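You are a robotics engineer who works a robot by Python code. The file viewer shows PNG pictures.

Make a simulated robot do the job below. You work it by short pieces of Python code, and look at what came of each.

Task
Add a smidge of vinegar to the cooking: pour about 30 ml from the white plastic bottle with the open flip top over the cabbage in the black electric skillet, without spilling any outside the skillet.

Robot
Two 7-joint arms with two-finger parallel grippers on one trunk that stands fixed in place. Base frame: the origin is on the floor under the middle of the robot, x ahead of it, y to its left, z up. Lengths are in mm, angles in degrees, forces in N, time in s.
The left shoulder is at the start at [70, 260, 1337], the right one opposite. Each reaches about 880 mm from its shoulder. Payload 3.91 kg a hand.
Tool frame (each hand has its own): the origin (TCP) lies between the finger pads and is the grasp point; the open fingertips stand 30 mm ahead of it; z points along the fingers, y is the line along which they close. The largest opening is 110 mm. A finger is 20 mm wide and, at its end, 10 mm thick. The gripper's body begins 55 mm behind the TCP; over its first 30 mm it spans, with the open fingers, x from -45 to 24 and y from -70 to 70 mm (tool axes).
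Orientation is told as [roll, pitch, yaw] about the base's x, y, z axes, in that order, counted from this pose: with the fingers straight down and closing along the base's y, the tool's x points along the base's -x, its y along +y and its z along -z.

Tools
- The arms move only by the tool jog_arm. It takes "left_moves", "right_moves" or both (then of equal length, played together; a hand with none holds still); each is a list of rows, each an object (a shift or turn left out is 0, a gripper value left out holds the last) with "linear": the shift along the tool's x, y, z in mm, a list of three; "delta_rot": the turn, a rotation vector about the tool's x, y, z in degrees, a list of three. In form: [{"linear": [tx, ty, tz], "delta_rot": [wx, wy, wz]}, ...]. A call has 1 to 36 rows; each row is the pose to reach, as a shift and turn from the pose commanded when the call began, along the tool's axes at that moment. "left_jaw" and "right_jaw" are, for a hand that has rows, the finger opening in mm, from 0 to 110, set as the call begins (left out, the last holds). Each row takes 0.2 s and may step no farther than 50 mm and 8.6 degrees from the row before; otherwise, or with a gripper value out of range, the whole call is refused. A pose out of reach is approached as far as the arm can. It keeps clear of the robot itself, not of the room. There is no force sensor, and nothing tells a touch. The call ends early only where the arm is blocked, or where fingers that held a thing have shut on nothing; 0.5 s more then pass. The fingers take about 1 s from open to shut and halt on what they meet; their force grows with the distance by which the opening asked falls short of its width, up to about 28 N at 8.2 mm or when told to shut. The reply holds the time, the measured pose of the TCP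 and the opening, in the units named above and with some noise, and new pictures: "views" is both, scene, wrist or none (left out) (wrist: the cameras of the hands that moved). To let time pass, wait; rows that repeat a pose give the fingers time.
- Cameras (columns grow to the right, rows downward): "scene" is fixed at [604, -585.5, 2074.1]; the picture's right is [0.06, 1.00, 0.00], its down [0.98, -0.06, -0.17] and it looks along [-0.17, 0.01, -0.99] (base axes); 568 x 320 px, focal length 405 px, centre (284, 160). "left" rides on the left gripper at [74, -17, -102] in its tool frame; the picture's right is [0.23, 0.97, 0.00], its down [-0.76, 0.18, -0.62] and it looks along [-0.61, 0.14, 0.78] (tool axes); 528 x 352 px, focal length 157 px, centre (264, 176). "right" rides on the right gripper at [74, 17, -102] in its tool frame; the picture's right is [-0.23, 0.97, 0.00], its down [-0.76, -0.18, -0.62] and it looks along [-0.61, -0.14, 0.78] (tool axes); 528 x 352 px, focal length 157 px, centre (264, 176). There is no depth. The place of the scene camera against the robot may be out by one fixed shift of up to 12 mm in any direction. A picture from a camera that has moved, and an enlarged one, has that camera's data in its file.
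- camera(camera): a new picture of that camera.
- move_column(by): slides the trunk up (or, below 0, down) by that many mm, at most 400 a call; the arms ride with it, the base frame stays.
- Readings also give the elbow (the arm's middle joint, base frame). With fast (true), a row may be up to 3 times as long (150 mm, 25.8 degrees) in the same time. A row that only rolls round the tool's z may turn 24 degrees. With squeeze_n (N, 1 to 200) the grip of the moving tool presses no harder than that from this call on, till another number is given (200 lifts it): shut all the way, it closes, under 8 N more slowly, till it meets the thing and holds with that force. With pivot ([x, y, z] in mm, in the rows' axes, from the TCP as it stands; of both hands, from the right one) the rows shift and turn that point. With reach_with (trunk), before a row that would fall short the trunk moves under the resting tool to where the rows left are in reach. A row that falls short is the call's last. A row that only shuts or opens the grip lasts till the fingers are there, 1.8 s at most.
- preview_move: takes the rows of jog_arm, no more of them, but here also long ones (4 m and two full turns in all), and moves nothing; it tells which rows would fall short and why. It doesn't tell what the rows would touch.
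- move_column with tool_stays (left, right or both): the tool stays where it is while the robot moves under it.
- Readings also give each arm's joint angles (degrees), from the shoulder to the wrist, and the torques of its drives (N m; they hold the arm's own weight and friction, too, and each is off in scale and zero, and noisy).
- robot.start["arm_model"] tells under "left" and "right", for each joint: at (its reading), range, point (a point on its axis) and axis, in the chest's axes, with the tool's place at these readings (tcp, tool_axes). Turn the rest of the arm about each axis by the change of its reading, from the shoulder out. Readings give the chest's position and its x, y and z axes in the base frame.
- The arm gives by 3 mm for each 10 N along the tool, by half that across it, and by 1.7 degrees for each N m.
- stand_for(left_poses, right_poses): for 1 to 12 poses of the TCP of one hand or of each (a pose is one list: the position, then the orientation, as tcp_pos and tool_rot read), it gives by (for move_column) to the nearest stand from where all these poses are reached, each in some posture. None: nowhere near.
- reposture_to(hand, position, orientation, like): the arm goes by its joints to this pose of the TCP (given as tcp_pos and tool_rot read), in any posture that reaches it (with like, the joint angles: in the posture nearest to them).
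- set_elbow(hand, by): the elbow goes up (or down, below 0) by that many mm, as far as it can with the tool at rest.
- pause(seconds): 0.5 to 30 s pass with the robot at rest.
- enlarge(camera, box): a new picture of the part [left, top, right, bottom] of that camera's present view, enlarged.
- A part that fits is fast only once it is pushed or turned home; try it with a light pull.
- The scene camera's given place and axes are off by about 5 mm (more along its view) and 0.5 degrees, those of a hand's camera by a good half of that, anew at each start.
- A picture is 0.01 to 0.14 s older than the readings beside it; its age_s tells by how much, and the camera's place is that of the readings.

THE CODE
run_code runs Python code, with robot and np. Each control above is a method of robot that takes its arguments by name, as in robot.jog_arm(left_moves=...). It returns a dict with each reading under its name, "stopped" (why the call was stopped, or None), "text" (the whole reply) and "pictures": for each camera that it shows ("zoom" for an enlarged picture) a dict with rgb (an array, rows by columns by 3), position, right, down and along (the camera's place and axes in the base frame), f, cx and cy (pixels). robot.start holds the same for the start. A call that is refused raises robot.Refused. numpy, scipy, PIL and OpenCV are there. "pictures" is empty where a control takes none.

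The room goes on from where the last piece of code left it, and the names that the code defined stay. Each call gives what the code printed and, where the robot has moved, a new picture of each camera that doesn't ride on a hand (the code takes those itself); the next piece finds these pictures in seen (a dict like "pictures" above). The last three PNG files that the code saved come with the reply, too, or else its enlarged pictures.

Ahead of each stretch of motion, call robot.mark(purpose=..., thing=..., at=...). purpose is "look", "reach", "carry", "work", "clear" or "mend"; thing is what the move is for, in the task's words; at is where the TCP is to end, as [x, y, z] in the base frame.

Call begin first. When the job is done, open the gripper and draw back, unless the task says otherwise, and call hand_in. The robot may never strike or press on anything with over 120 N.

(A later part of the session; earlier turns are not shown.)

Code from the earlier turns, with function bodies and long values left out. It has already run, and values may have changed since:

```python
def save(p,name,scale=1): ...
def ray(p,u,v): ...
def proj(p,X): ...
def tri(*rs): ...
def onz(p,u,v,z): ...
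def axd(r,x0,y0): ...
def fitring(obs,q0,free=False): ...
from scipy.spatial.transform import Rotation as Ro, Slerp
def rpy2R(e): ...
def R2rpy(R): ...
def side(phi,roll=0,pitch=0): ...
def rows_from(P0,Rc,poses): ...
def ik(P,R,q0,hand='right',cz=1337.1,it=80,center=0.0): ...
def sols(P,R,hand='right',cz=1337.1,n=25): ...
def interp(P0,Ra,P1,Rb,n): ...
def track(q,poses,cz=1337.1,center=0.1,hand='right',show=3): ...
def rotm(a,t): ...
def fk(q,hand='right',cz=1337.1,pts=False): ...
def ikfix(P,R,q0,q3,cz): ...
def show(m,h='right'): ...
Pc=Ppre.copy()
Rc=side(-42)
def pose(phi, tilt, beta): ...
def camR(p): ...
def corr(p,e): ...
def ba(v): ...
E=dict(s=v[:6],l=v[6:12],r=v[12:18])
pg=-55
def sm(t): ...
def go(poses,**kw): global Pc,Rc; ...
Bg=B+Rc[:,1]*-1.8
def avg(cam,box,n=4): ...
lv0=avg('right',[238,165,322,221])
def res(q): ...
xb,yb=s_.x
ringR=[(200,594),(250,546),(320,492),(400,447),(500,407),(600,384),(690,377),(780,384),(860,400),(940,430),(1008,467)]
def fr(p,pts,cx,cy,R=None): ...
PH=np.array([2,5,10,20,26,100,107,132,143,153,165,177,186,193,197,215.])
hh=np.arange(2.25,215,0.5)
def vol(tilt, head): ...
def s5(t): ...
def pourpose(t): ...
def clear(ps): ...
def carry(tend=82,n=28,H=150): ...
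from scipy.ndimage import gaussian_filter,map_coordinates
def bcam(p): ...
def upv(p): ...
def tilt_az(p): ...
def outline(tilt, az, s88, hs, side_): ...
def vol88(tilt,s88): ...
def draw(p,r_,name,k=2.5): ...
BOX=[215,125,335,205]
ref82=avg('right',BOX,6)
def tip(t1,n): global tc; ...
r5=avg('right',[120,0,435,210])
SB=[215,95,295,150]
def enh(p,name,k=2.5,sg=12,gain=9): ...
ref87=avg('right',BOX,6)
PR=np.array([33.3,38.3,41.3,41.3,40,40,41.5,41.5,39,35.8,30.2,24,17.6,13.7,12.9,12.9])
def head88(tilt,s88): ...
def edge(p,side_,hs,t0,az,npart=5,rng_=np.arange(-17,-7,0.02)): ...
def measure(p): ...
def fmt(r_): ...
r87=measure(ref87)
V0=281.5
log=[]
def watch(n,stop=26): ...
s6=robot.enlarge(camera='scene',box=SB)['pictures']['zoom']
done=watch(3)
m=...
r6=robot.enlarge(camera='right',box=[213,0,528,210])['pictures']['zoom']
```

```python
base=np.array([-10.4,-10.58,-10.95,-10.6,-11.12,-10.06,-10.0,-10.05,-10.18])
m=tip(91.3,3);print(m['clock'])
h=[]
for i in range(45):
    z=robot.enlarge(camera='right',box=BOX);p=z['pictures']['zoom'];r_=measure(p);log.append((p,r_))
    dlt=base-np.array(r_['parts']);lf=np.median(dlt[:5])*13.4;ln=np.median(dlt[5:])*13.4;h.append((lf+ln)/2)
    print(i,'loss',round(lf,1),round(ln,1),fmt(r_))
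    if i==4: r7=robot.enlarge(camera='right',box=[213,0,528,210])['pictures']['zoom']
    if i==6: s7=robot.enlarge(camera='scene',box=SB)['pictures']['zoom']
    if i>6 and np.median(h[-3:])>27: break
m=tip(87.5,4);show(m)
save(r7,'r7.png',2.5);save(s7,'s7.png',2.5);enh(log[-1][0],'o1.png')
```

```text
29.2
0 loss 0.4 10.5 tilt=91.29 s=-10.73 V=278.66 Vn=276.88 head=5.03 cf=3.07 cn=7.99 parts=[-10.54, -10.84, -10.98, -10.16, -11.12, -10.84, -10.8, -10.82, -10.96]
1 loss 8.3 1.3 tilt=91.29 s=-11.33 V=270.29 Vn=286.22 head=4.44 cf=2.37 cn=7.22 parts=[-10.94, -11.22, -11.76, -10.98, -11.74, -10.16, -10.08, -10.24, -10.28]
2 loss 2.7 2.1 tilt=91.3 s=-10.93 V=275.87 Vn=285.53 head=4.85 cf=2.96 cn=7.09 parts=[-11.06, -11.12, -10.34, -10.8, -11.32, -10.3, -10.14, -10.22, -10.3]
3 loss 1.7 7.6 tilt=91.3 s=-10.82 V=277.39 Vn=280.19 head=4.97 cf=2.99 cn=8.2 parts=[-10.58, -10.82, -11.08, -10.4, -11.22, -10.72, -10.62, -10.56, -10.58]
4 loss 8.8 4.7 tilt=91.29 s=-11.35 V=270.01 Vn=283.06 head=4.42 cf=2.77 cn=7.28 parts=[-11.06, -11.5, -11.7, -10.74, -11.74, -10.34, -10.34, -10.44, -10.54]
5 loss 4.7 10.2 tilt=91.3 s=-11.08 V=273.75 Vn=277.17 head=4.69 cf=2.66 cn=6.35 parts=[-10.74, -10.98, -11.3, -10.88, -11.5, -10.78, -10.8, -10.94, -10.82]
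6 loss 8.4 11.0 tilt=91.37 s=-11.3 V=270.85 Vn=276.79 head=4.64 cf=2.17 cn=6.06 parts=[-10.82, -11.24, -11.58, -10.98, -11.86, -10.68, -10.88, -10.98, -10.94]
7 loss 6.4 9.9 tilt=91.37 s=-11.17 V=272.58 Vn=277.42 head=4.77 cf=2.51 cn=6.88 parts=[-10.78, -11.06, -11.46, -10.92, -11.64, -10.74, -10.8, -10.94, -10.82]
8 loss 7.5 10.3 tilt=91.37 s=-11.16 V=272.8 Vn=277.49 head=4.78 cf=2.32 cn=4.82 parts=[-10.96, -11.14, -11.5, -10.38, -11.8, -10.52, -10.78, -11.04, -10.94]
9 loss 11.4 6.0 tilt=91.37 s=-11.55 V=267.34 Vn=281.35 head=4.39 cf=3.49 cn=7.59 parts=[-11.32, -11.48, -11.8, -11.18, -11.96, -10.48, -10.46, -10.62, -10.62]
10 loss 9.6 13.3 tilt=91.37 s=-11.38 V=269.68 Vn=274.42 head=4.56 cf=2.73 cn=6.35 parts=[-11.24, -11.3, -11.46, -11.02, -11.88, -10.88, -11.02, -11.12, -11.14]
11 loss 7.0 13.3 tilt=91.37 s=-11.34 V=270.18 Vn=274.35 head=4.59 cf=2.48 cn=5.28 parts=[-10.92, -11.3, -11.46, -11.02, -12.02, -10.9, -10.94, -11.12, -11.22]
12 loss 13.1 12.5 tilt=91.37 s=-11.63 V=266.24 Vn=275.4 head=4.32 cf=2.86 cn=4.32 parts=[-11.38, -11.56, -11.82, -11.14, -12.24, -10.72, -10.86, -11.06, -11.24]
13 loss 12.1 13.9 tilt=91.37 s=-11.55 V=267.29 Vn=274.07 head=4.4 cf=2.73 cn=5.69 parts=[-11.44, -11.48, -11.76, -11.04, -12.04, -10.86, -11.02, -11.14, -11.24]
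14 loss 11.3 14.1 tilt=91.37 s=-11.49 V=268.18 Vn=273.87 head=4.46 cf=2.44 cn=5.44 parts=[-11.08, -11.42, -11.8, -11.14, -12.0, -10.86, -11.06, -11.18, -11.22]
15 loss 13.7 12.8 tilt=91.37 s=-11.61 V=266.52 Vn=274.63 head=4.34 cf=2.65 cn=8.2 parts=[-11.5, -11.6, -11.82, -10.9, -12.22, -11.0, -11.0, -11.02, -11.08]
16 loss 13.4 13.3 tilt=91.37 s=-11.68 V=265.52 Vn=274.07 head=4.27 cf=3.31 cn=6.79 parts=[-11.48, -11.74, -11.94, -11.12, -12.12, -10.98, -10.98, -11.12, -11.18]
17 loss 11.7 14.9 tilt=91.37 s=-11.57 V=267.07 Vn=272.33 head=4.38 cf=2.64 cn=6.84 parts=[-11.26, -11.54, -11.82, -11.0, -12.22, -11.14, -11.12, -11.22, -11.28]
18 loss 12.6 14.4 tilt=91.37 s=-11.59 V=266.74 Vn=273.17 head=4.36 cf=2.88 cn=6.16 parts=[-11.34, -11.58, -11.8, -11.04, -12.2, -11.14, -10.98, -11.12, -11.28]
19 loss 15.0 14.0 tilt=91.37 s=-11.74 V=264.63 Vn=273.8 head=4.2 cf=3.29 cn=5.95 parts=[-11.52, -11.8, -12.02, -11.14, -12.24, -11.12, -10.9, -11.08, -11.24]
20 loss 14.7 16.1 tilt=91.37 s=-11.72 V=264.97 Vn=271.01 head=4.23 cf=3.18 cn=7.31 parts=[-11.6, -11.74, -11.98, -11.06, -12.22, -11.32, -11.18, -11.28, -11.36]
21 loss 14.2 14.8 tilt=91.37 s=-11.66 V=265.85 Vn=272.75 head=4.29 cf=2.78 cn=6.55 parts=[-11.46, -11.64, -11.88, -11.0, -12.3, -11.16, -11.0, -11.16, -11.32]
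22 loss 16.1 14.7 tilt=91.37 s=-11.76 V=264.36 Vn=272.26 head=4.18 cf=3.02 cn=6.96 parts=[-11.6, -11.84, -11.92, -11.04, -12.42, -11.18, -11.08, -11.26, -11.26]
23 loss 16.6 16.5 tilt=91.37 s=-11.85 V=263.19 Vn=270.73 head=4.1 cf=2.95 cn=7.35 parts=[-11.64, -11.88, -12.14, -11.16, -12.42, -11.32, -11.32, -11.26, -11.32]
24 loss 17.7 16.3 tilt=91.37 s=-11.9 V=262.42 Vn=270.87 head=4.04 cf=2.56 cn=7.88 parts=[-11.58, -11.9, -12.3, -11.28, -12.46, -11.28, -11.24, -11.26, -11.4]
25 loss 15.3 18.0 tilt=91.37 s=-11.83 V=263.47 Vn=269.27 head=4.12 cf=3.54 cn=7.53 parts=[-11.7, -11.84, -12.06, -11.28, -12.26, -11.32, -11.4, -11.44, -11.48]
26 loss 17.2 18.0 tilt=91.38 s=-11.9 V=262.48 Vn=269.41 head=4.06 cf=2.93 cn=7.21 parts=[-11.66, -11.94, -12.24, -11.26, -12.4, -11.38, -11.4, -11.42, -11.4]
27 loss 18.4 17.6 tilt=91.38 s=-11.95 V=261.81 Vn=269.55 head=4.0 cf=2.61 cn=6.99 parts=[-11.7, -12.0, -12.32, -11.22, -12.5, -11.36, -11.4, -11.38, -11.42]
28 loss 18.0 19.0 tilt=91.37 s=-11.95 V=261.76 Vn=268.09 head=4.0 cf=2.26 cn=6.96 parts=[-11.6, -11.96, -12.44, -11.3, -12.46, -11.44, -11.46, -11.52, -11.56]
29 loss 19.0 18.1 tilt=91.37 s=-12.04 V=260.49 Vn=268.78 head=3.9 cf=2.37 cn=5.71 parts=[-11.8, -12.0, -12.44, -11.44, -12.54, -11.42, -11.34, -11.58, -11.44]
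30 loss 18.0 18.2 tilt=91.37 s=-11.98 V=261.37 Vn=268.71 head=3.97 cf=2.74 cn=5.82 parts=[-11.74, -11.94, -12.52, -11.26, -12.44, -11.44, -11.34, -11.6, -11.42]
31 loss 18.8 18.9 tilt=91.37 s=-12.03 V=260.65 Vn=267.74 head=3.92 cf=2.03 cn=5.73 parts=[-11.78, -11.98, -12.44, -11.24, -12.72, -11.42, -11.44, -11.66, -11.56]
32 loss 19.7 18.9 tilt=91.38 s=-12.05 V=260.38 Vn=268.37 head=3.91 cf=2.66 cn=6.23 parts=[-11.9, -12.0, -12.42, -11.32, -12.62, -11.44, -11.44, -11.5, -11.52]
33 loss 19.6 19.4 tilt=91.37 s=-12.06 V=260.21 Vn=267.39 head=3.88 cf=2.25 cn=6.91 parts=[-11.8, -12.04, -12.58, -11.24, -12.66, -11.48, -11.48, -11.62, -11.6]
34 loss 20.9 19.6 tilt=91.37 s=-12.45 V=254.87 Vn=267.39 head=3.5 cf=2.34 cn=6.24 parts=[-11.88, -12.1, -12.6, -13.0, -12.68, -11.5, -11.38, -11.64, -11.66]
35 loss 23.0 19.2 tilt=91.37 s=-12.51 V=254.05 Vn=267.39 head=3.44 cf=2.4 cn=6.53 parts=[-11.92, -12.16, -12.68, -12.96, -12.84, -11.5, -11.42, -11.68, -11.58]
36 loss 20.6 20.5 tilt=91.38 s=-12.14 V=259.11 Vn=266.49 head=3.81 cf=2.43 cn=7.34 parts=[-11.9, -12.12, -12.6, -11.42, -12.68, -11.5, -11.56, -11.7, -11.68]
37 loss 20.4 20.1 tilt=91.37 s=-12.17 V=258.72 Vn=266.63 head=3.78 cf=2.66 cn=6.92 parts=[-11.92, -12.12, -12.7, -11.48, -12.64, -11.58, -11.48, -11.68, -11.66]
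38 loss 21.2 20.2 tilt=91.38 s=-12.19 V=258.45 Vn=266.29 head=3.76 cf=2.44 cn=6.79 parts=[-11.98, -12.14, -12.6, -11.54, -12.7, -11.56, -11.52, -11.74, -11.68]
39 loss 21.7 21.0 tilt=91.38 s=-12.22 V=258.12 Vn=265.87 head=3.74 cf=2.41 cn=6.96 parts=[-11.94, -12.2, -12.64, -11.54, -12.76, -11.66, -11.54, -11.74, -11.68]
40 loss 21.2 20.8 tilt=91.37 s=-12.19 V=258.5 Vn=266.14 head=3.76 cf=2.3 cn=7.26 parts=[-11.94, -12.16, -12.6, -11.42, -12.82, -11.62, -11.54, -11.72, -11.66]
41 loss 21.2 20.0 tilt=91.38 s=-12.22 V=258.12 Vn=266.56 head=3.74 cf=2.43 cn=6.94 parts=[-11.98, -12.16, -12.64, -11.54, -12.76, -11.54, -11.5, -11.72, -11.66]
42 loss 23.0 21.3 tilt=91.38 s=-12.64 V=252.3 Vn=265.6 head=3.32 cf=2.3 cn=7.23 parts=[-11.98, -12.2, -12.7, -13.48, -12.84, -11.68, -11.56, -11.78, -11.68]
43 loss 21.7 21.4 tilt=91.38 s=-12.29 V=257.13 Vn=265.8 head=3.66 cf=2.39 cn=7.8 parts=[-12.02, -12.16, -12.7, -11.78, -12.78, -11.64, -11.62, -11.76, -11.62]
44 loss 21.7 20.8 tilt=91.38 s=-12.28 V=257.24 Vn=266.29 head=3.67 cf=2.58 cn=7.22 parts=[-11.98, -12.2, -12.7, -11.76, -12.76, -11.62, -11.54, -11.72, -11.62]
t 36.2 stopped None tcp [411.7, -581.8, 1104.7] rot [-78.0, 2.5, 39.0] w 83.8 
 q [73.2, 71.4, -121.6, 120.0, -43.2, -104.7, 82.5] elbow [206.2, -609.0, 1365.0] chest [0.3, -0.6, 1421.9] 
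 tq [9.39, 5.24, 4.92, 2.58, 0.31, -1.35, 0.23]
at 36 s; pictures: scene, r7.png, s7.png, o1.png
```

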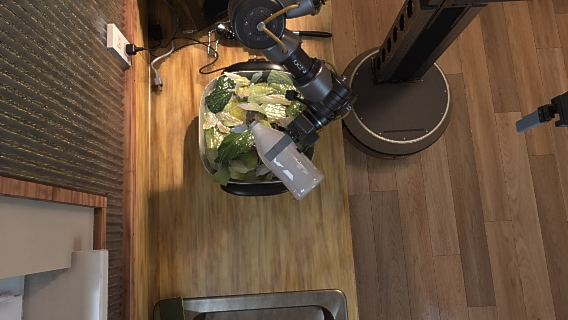

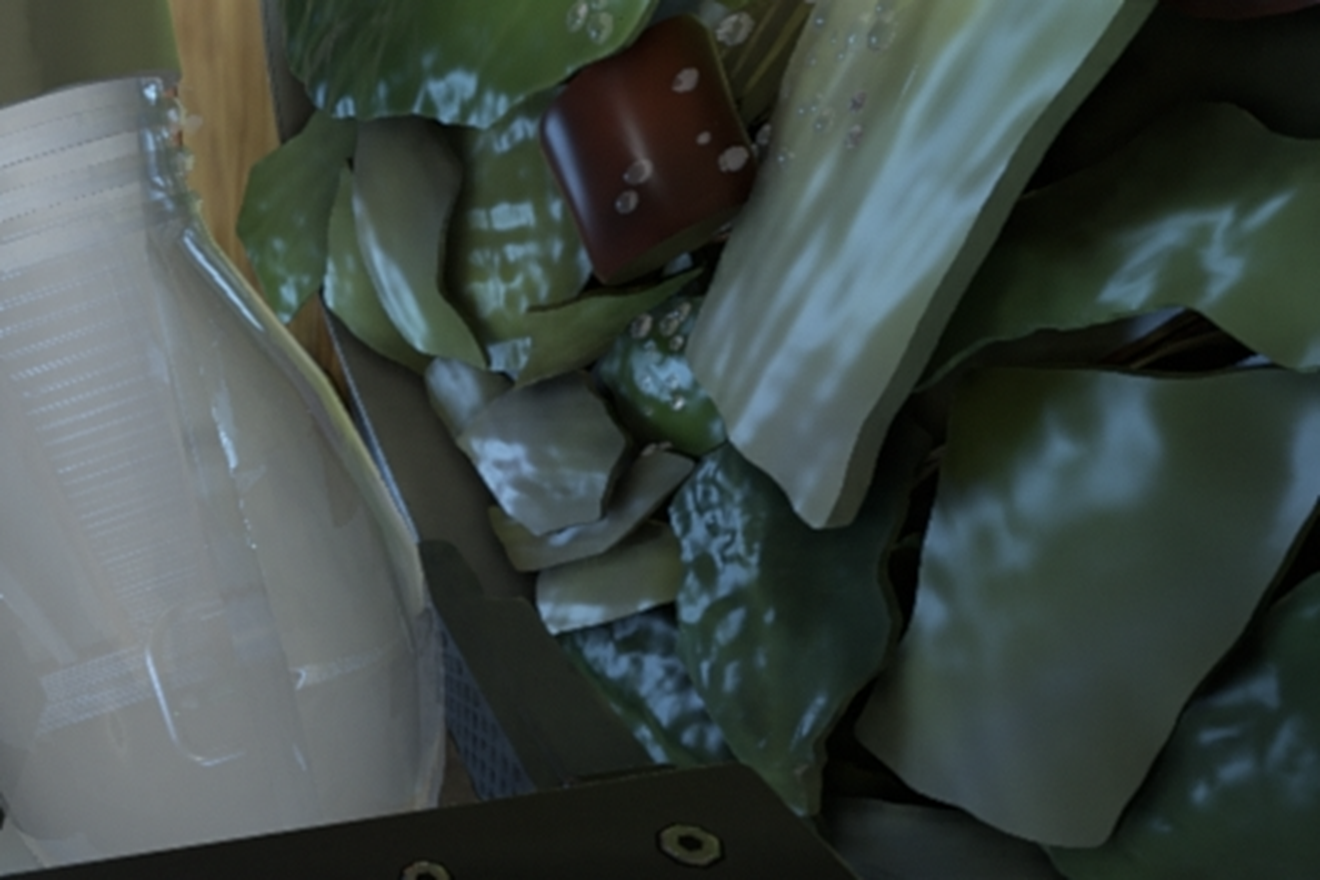

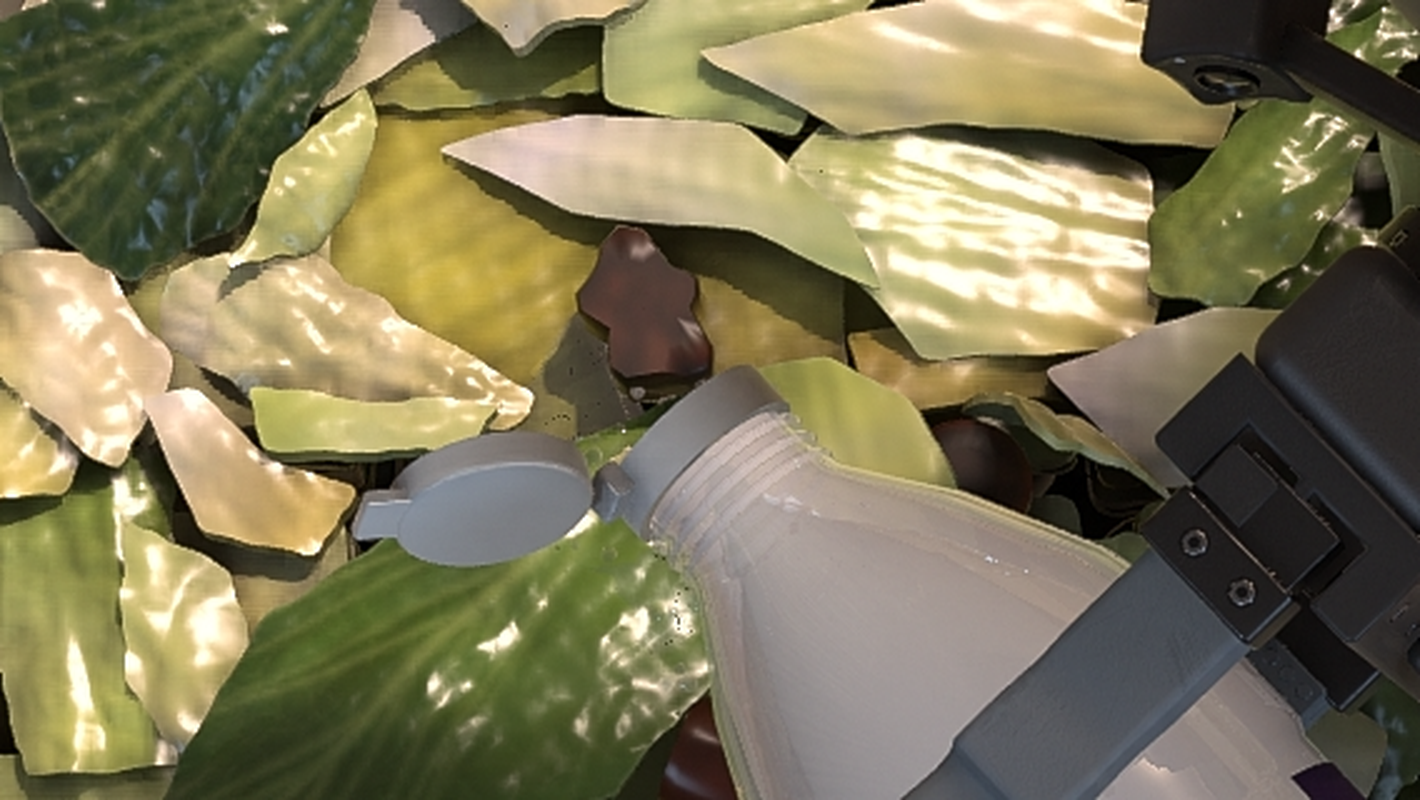

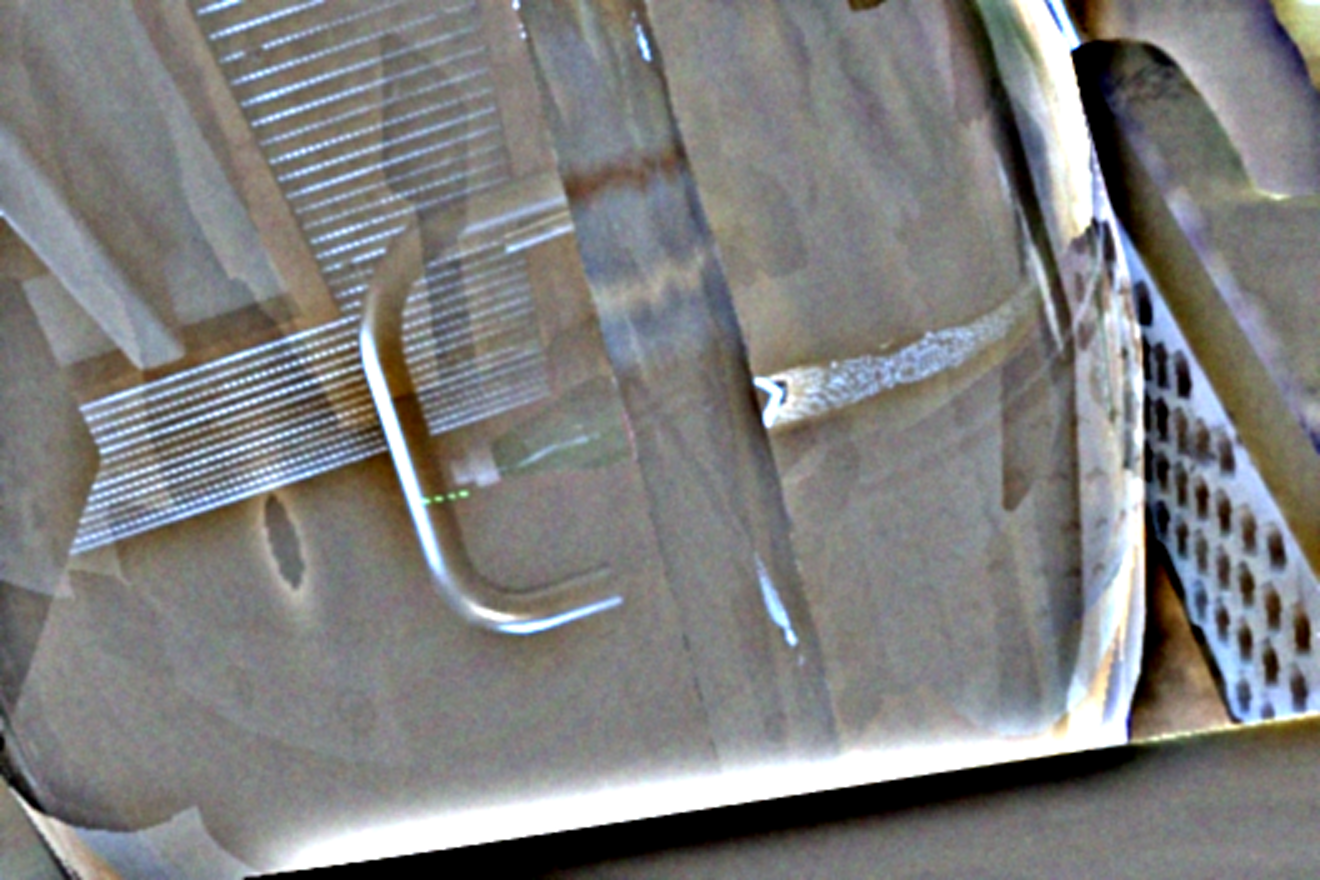

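```python
print('ref',fmt(r87))
for i in range(5):
    p=robot.enlarge(camera='right',box=BOX)['pictures']['zoom'];r_=measure(p);print(round(V0-(r_['V']+r_['Vn'])/2,1),fmt(r_))
p87b=avg('right',BOX,6);r_=measure(p87b);print(round(V0-(r_['V']+r_['Vn'])/2,1),fmt(r_));enh(p87b,'o1.png')
s8=avg('scene',[170,45,340,205],2);save(s8,'s8.png',2.5)
k1b=avg('right',[160,0,310,100],2);save(k1b,'k1.png',2.5)
```

```text
ref tilt=87.46 s=-11.0 V=272.26 Vn=290.87 head=-3.74 cf=5.24 cn=9.16 parts=[-10.86, -10.94, -11.2, -10.76, -11.26, -9.72, -9.54, -9.6, -9.58]
22.8 tilt=87.58 s=-12.52 V=252.35 Vn=265.11 head=-5.0 cf=5.11 cn=7.64 parts=[-12.24, -12.44, -12.44, -12.64, -12.84, -11.44, -11.4, -11.72, -11.62]
21.8 tilt=87.58 s=-12.46 V=253.07 Vn=266.42 head=-4.94 cf=5.28 cn=7.64 parts=[-12.2, -12.38, -12.46, -12.48, -12.8, -11.4, -11.34, -11.52, -11.52]
22.9 tilt=87.58 s=-12.53 V=252.19 Vn=264.97 head=-5.01 cf=4.99 cn=7.42 parts=[-12.22, -12.44, -12.52, -12.64, -12.84, -11.44, -11.4, -11.74, -11.64]
22.2 tilt=87.58 s=-12.52 V=252.4 Vn=266.16 head=-4.99 cf=5.2 cn=7.47 parts=[-12.22, -12.46, -12.52, -12.56, -12.82, -11.4, -11.36, -11.6, -11.5]
22.8 tilt=87.58 s=-12.52 V=252.29 Vn=265.17 head=-5.0 cf=5.07 cn=7.59 parts=[-12.22, -12.44, -12.52, -12.62, -12.82, -11.42, -11.4, -11.72, -11.62]
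22.4 tilt=87.58 s=-12.5 V=252.66 Vn=265.57 head=-4.97 cf=5.12 cn=7.59 parts=[-12.22, -12.44, -12.44, -12.56, -12.82, -11.42, -11.38, -11.68, -11.56]
at 42 s; pictures: o1.png, s8.png, k1.png
```

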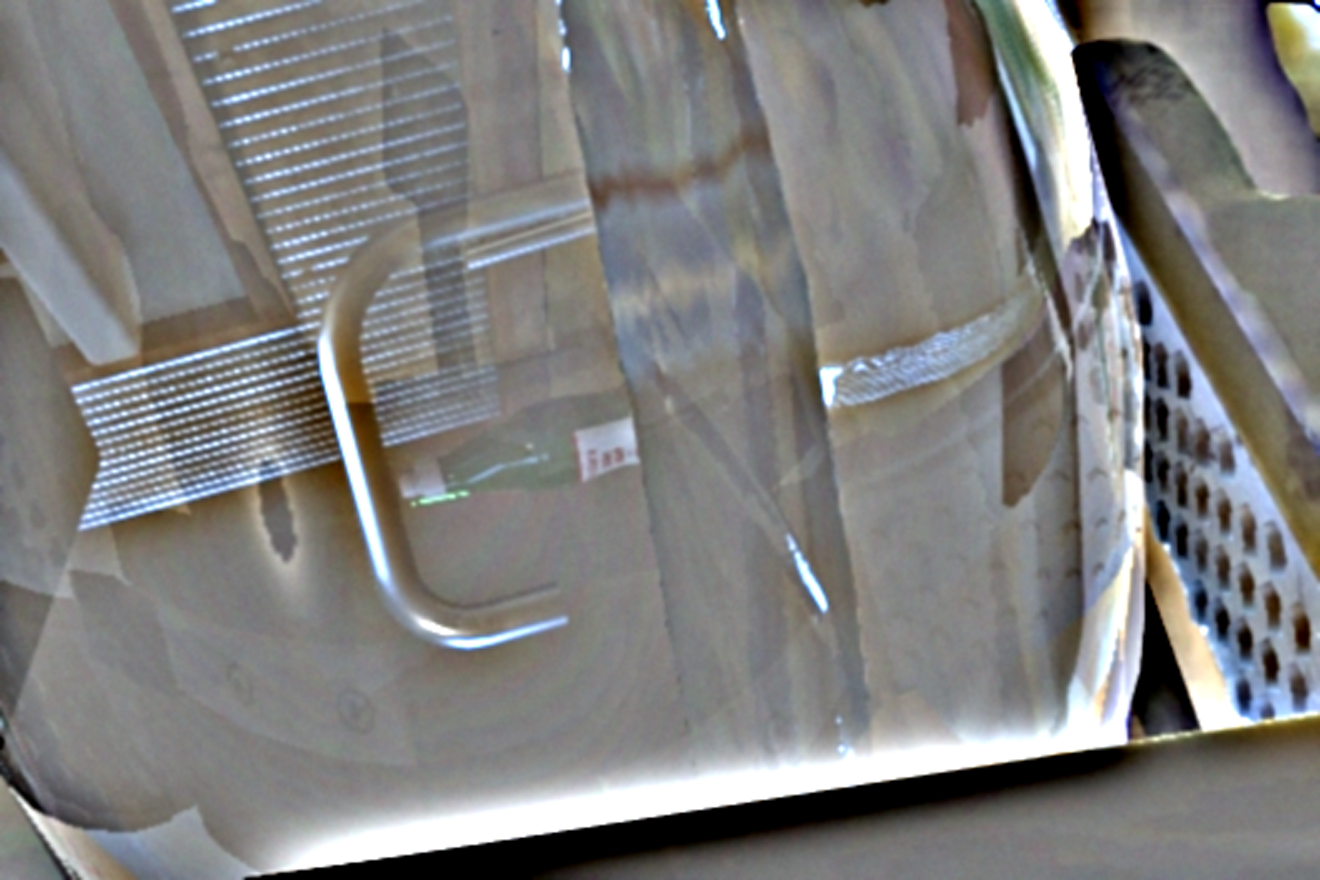

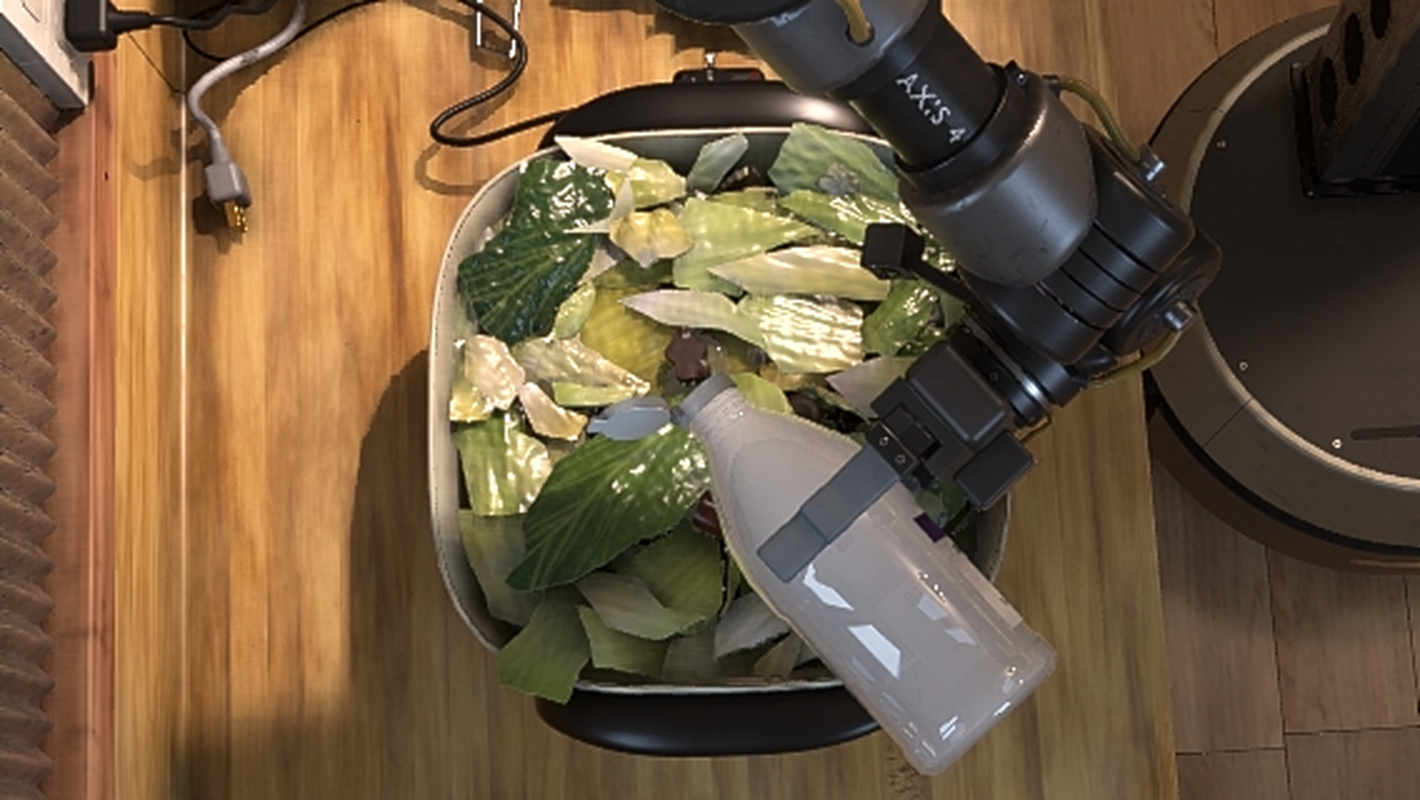

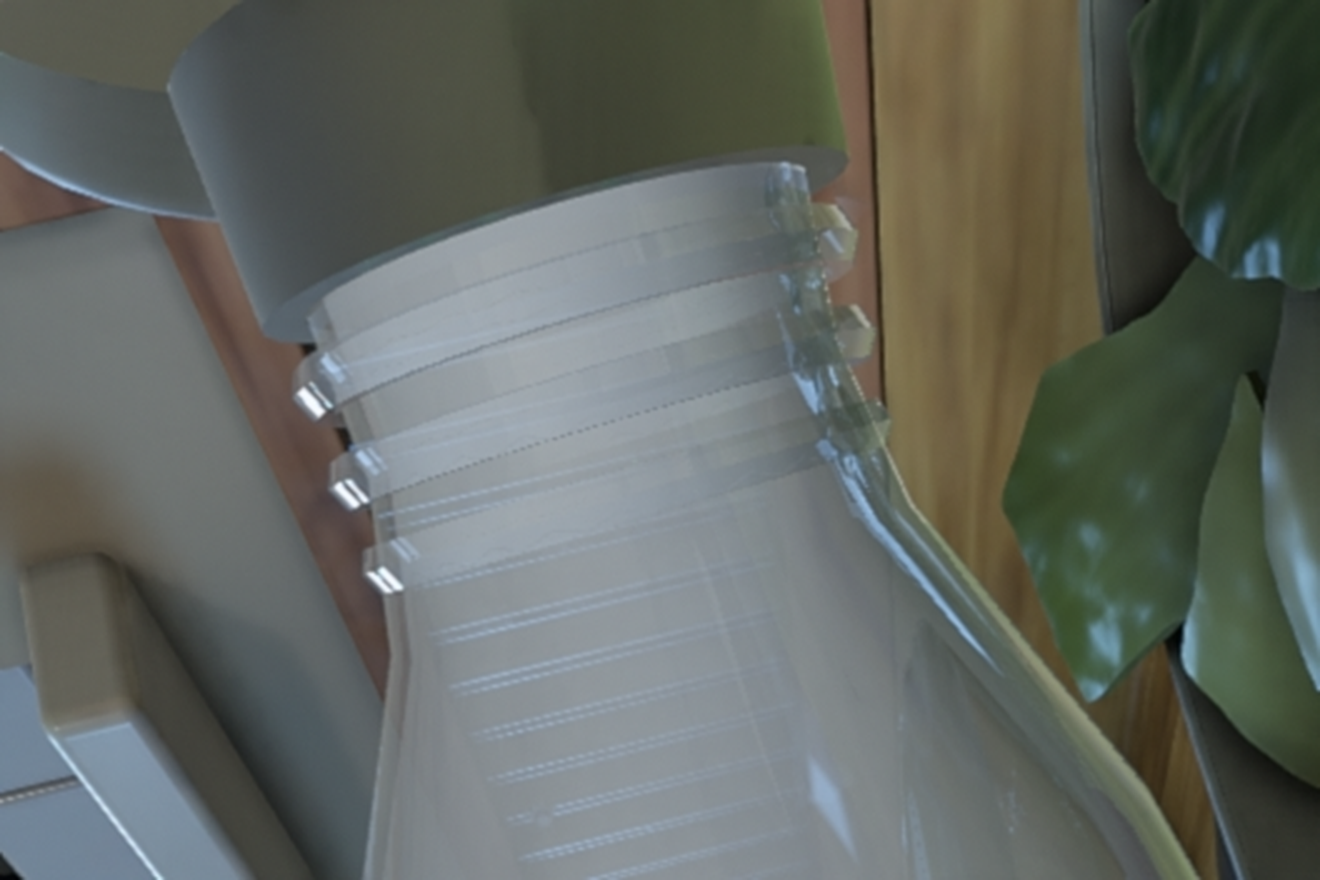

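```python
m=tip(91.9,7);print(m['clock'])
h=[]
for i in range(24):
    z=robot.enlarge(camera='right',box=BOX);p=z['pictures']['zoom'];r_=measure(p);log.append((p,r_))
    dlt=base-np.array(r_['parts']);lf=np.median(dlt[:5])*13.4;ln=np.median(dlt[5:])*13.4;h.append((lf+ln)/2)
    print(i,'loss',round(lf,1),round(ln,1),fmt(r_)[:60])
    if i>=8 and np.mean(h[-4:])>28.6: break
m=tip(87.5,4);show(m)
```

```text
45.8
0 loss 25.7 25.5 tilt=91.65 s=-12.74 V=251.3 Vn=262.6 head=3.81 cf=2.56 cn=8.
1 loss 25.7 23.3 tilt=91.65 s=-12.83 V=250.05 Vn=264.69 head=3.73 cf=2.67 cn=
2 loss 28.0 25.5 tilt=91.65 s=-12.9 V=249.06 Vn=262.26 head=3.66 cf=2.98 cn=7
3 loss 28.4 25.3 tilt=91.64 s=-12.98 V=247.96 Vn=261.63 head=3.56 cf=3.07 cn=
4 loss 27.6 26.1 tilt=91.64 s=-12.79 V=250.58 Vn=261.34 head=3.74 cf=2.96 cn=
5 loss 28.7 28.6 tilt=91.63 s=-13.0 V=247.78 Vn=259.33 head=3.53 cf=2.83 cn=7
6 loss 26.0 25.7 tilt=91.63 s=-12.69 V=252.0 Vn=261.68 head=3.83 cf=3.32 cn=7
7 loss 25.2 25.7 tilt=91.63 s=-12.55 V=253.92 Vn=260.99 head=3.97 cf=3.49 cn=
8 loss 27.6 25.3 tilt=91.63 s=-12.8 V=250.52 Vn=262.72 head=3.72 cf=3.37 cn=6
9 loss 27.9 26.2 tilt=91.63 s=-12.71 V=251.72 Vn=261.33 head=3.81 cf=3.26 cn=
10 loss 27.3 28.1 tilt=91.63 s=-13.0 V=247.78 Vn=259.88 head=3.52 cf=3.27 cn=8
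11 loss 27.9 28.7 tilt=91.63 s=-12.82 V=250.24 Vn=258.91 head=3.7 cf=3.28 cn=8
12 loss 28.9 27.1 tilt=91.63 s=-12.86 V=249.59 Vn=259.68 head=3.66 cf=3.51 cn=
13 loss 29.1 29.0 tilt=91.63 s=-12.85 V=249.75 Vn=258.71 head=3.67 cf=3.22 cn=
14 loss 28.4 28.2 tilt=91.63 s=-12.86 V=249.64 Vn=259.54 head=3.66 cf=3.5 cn=7
15 loss 30.2 28.4 tilt=91.63 s=-12.92 V=248.77 Vn=259.13 head=3.6 cf=4.15 cn=8
t 48.7 stopped None tcp [412.1, -582.9, 1104.4] rot [-77.7, 2.4, 39.2] w 83.8 
 q [73.3, 71.6, -121.5, 119.9, -44.0, -104.3, 83.1] elbow [206.0, -609.9, 1365.6] chest [0.4, -0.7, 1422.0] 
 tq [9.88, 5.83, 4.83, 3.23, 0.29, -1.32, 0.24]
at 49 s; pictures: scene, 286_zoom.png, 287_zoom.png, 288_zoom.png
```

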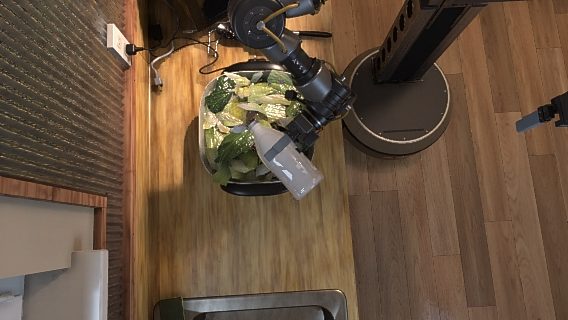

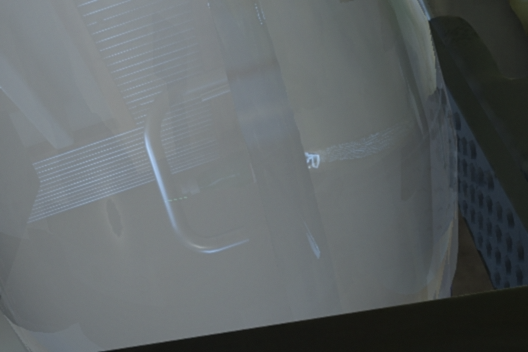

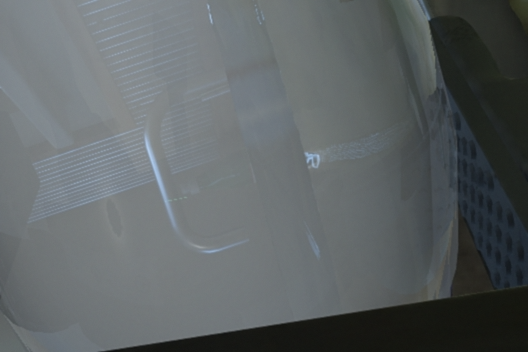

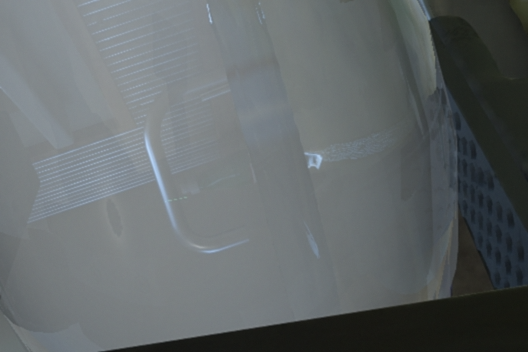

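```python
for i in range(5):
    p=robot.enlarge(camera='right',box=BOX)['pictures']['zoom'];r_=measure(p);print(round(V0-(r_['V']+r_['Vn'])/2,1),fmt(r_))
r8=robot.enlarge(camera='right',box=[150,0,465,210])['pictures']['zoom'];save(r8,'r8.png',2.5)
back=carry(87.5,28)[::-1][1:]+[(Bg+[0,0,0.0],side(pg))]
print([None if x is None else x-16 for x in clear(back)])
print(robot.preview_move(right_moves=rows_from(Pc,Rc,back))['text'])
print([round(P[2]-Bg[2],1) for P,R in back[-7:]])
```

```text
30.1 tilt=87.8 s=-13.12 V=244.46 Vn=258.44 head=-5.11 cf=5.05 cn=8.23 parts=[-12.82, -13.14, -13.2, -12.94, -13.52, -12.06, -11.94, -12.08, -12.12]
29.4 tilt=87.8 s=-13.13 V=244.4 Vn=259.75 head=-5.11 cf=4.97 cn=7.58 parts=[-12.82, -13.12, -13.14, -13.04, -13.52, -12.0, -11.9, -11.84, -12.06]
29.5 tilt=87.8 s=-13.12 V=244.56 Vn=259.36 head=-5.09 cf=5.07 cn=7.65 parts=[-12.78, -13.1, -13.16, -13.02, -13.52, -12.0, -11.9, -11.96, -12.06]
29.6 tilt=87.8 s=-13.12 V=244.46 Vn=259.29 head=-5.1 cf=5.12 cn=7.49 parts=[-12.82, -13.1, -13.16, -13.02, -13.52, -12.02, -11.9, -11.96, -12.06]
29.4 tilt=87.8 s=-13.09 V=244.87 Vn=259.42 head=-5.08 cf=5.13 cn=7.69 parts=[-12.78, -13.08, -13.06, -13.02, -13.52, -12.0, -11.9, -11.96, -12.04]
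[15, 19, 25, 29, 31, 32, 33, 34, 35, 34, 34, 32, 29, 32, 67, 94, 92, 84, 75, 61, None, None, None, None, None, None, None, None]
every row is in reach
[np.float64(69.6), np.float64(52.1), np.float64(35.8), np.float64(21.5), np.float64(10.1), np.float64(2.7), np.float64(0.0)]
at 53 s; pictures: scene, r8.png
```

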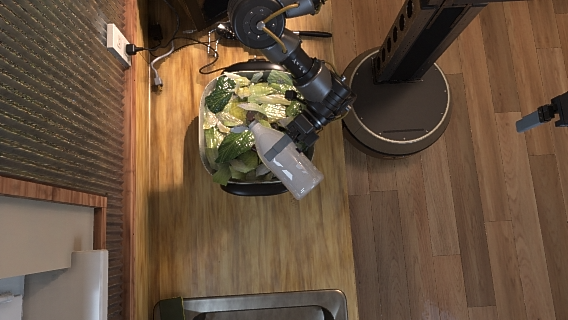

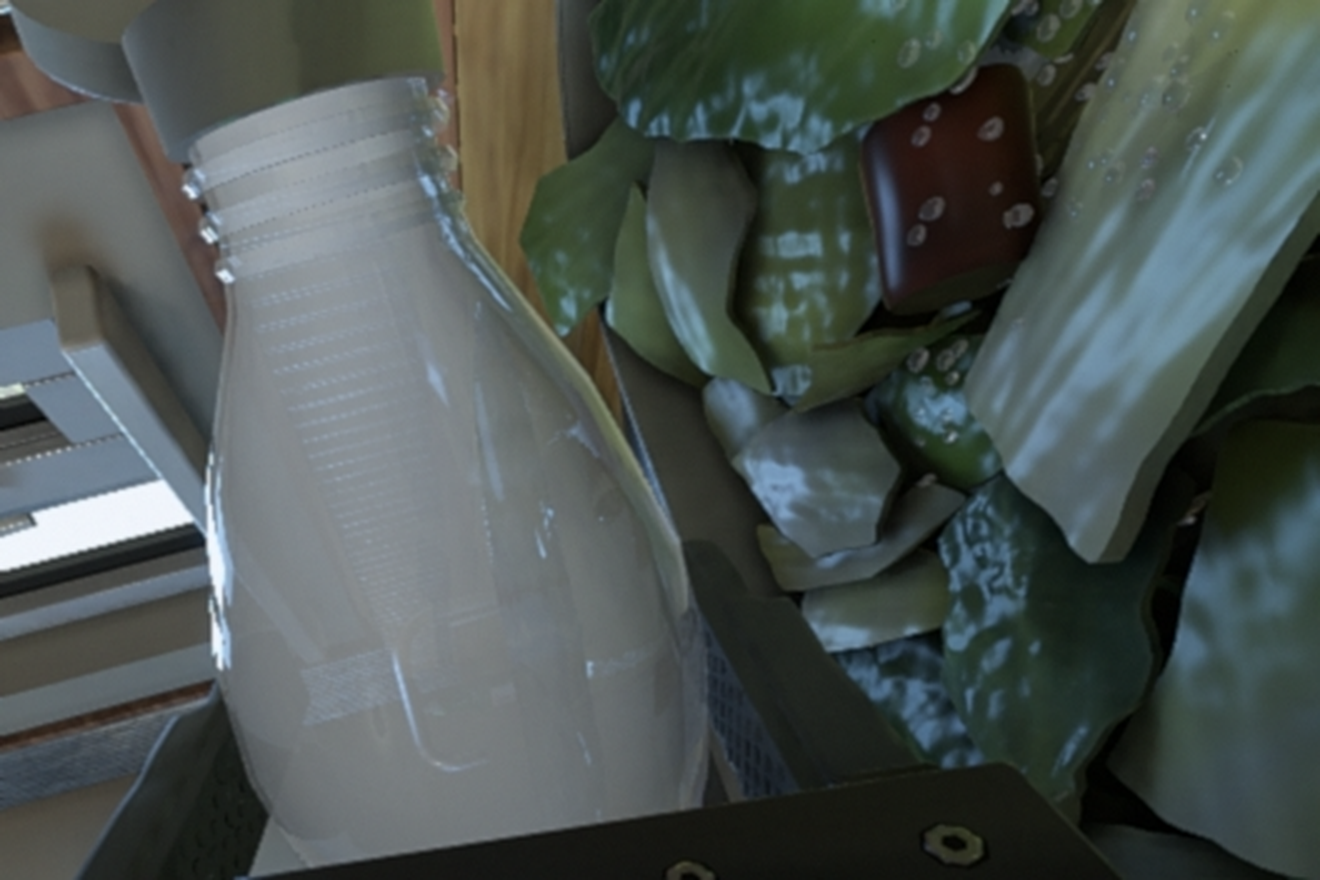

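```python
robot.mark(purpose='carry',thing='vinegar bottle, back to its place on the counter',at=[float(v) for v in Bg])
back[-1]=(Bg+[0,0,-0.5],side(pg))
m=go(back);show(m)
print(Ro.from_matrix(Rc.T@rpy2R(m['right_tool_rot'])).as_rotvec(degrees=True).round(2).tolist())
r9=robot.camera(camera='right')['pictures']['right']; save(r9,'r9.png',2.5)
s9=avg('scene',[230,235,310,305]);save(s9,'s9.png',2.5)
lv1=avg('right',[238,165,322,221],6);save(lv1,'lv1.png',2.5)
```

```text
t 58.5 stopped None tcp [679.5, -623.8, 1034.6] rot [-97.1, 89.6, 27.7] w 83.7 
 q [66.5, 28.5, -135.1, 37.0, -24.2, -65.2, -8.6] elbow [374.7, -419.7, 1267.4] chest [0.3, -0.6, 1421.8] 
 tq [19.51, 5.21, 1.65, -6.28, 0.26, -1.24, 0.11]
[-0.2, 0.05, 0.4]
at 60 s; pictures: scene, r9.png, s9.png, lv1.png
```

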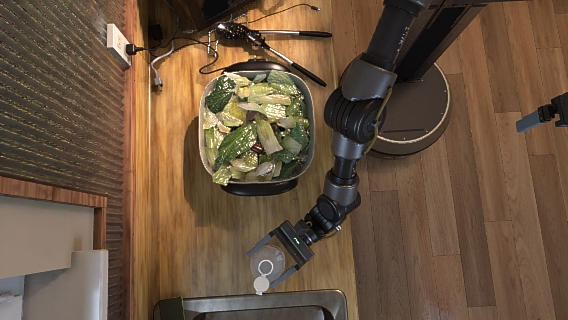

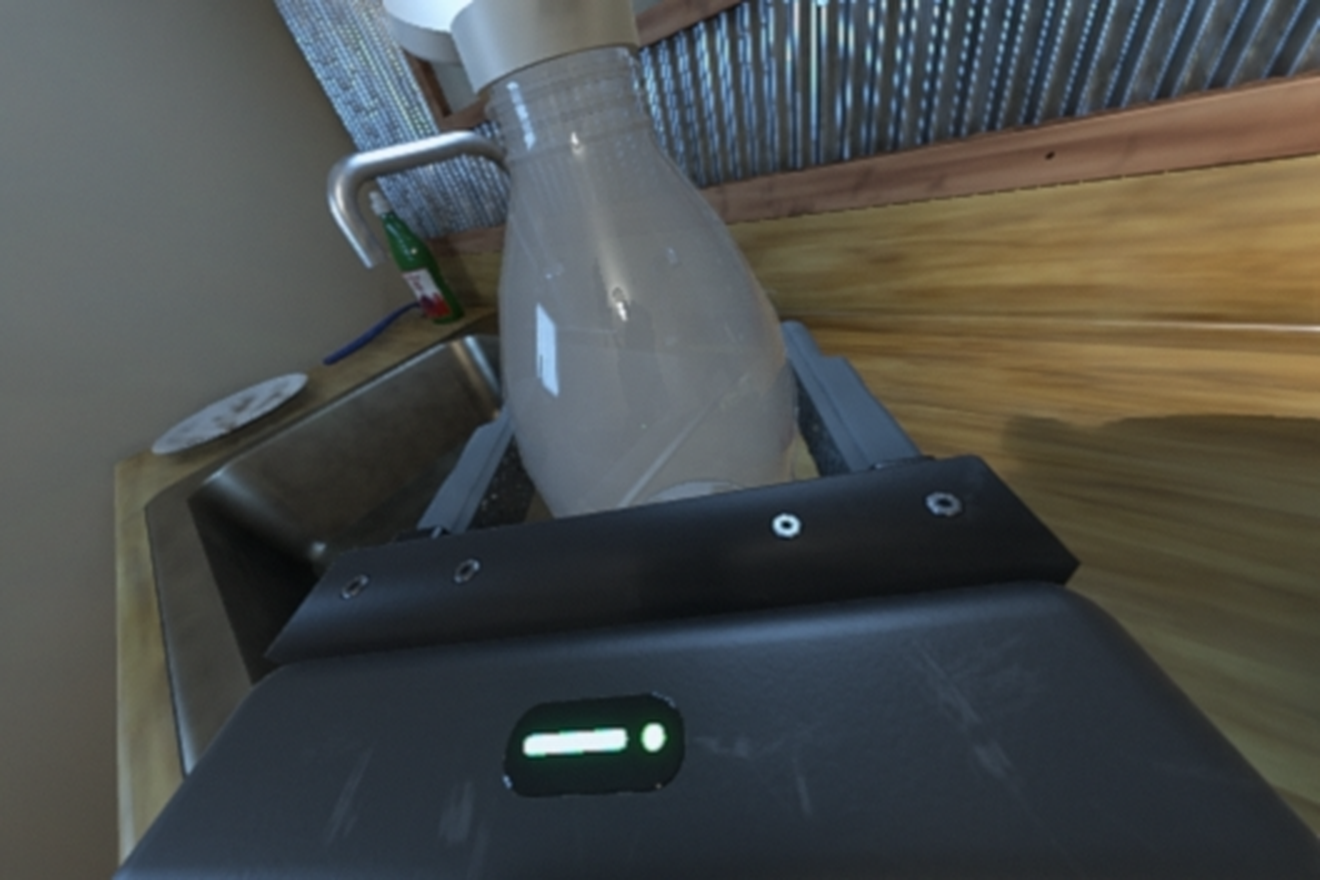

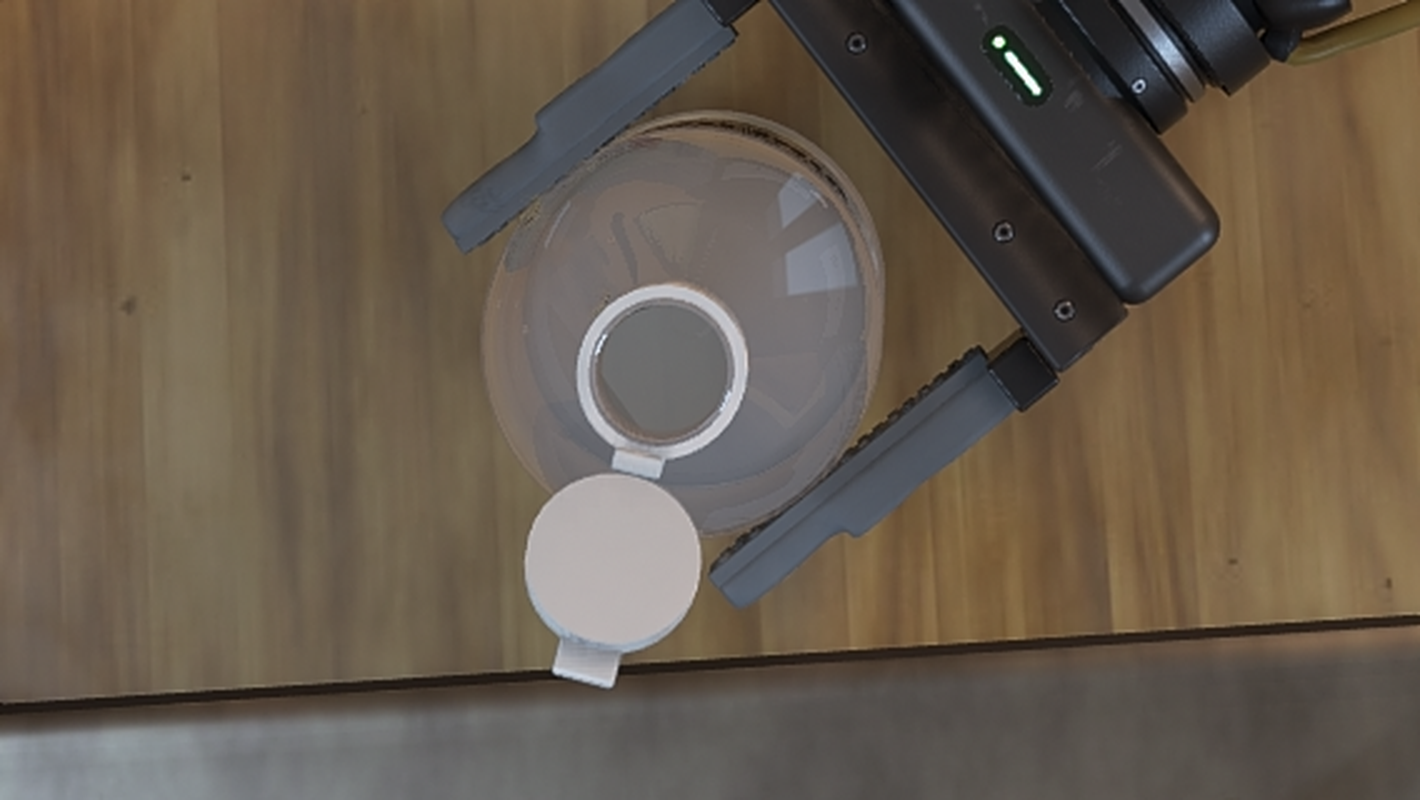

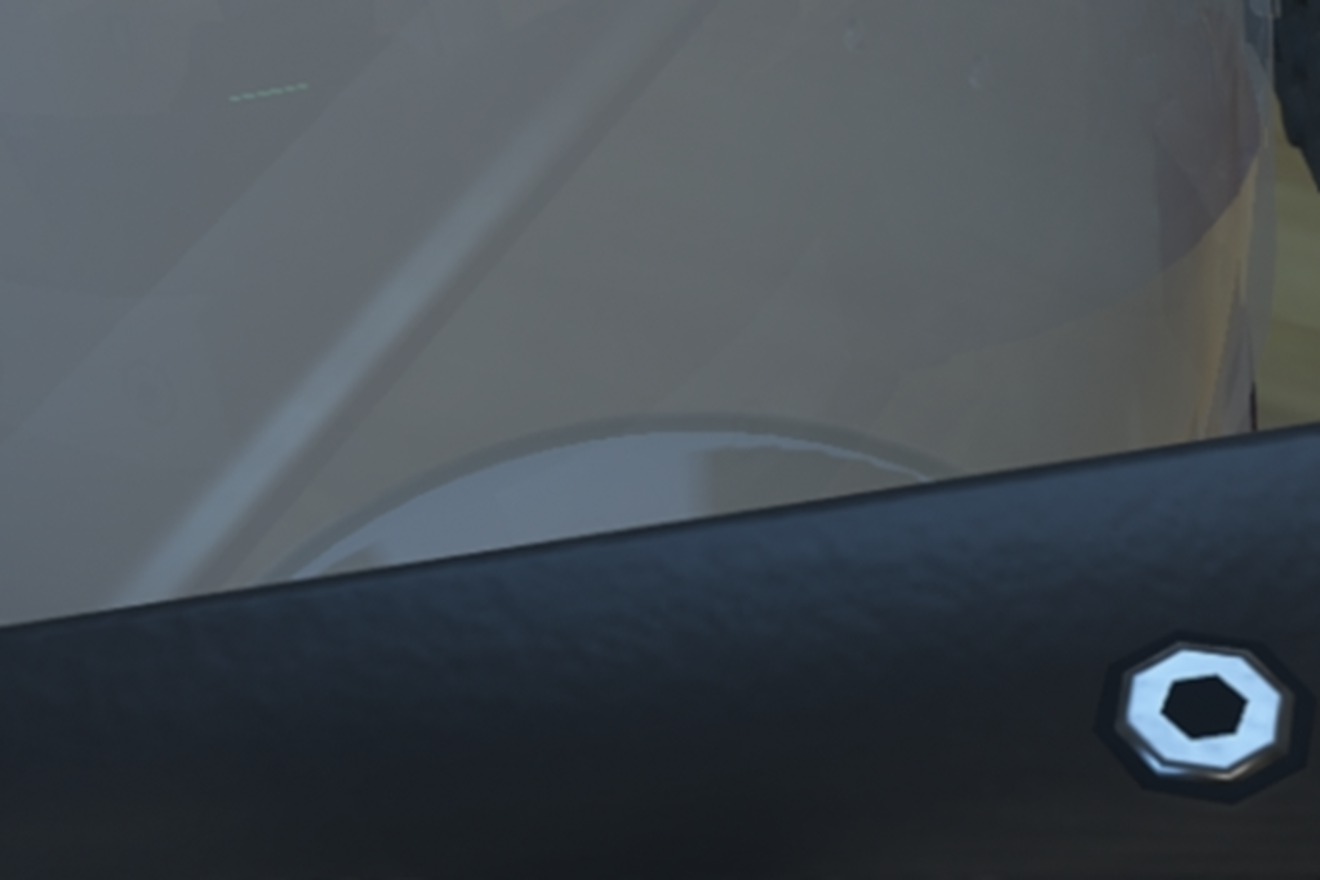

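```python
ring1=[(295,579),(350,535),(420,492),(500,459),(600,437),(690,431),(780,437),(860,455),(930,479)]
L0=fr(corr(lv0,E['r']),ringR,xb,yb,40)[0][0];L1=fr(corr(lv0,E['r']),ring1,xb,yb,40)[0][0]
dV=(L0-L1)*np.pi*40**2/1000;print(L0,L1,dV)
if 25<dV<36:
    P1=Pc.copy();ret=[(P1,side(pg))]*2
    for t in np.linspace(0,1,11)[1:]:
        ph=pg+12*sm((t-0.35)/0.65)
        ret.append((P1-side(ph)[:,2]*145*sm(t)+[0,0,150*sm((t-0.25)/0.75)],side(ph)))
    pv=robot.preview_move(right_moves=rows_from(Pc,Rc,ret));print(pv['text'])
    if 'every row' in pv['text']:
        robot.mark(purpose='clear',thing='vinegar bottle',at=[float(v) for v in ret[-1][0]])
        m=go(ret,right_jaw=110);show(m)
        f1=avg('scene',[150,150,390,300],3);save(f1,'f1.png',2.5)
        f2=avg('right',[200,60,528,280],2);save(f2,'f2.png',2.5)
        f3=avg('scene',[170,45,340,205],2);save(f3,'f3.png',2.5)
```

```text
966.9771639074153 960.9152821089945 30.47034131975762
every row is in reach
t 63.5 stopped None tcp [576.0, -523.6, 1183.1] rot [0.7, 89.7, 137.8] w 109.9 
 q [91.7, 53.7, -131.6, 107.2, -36.6, -100.1, -14.0] elbow [313.5, -550.0, 1408.7] chest [0.4, 0.6, 1422.7] 
 tq [14.23, -0.58, 4.69, 0.05, 0.37, -0.91, 0.1]
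at 63 s; pictures: scene, f1.png, f2.png, f3.png
```

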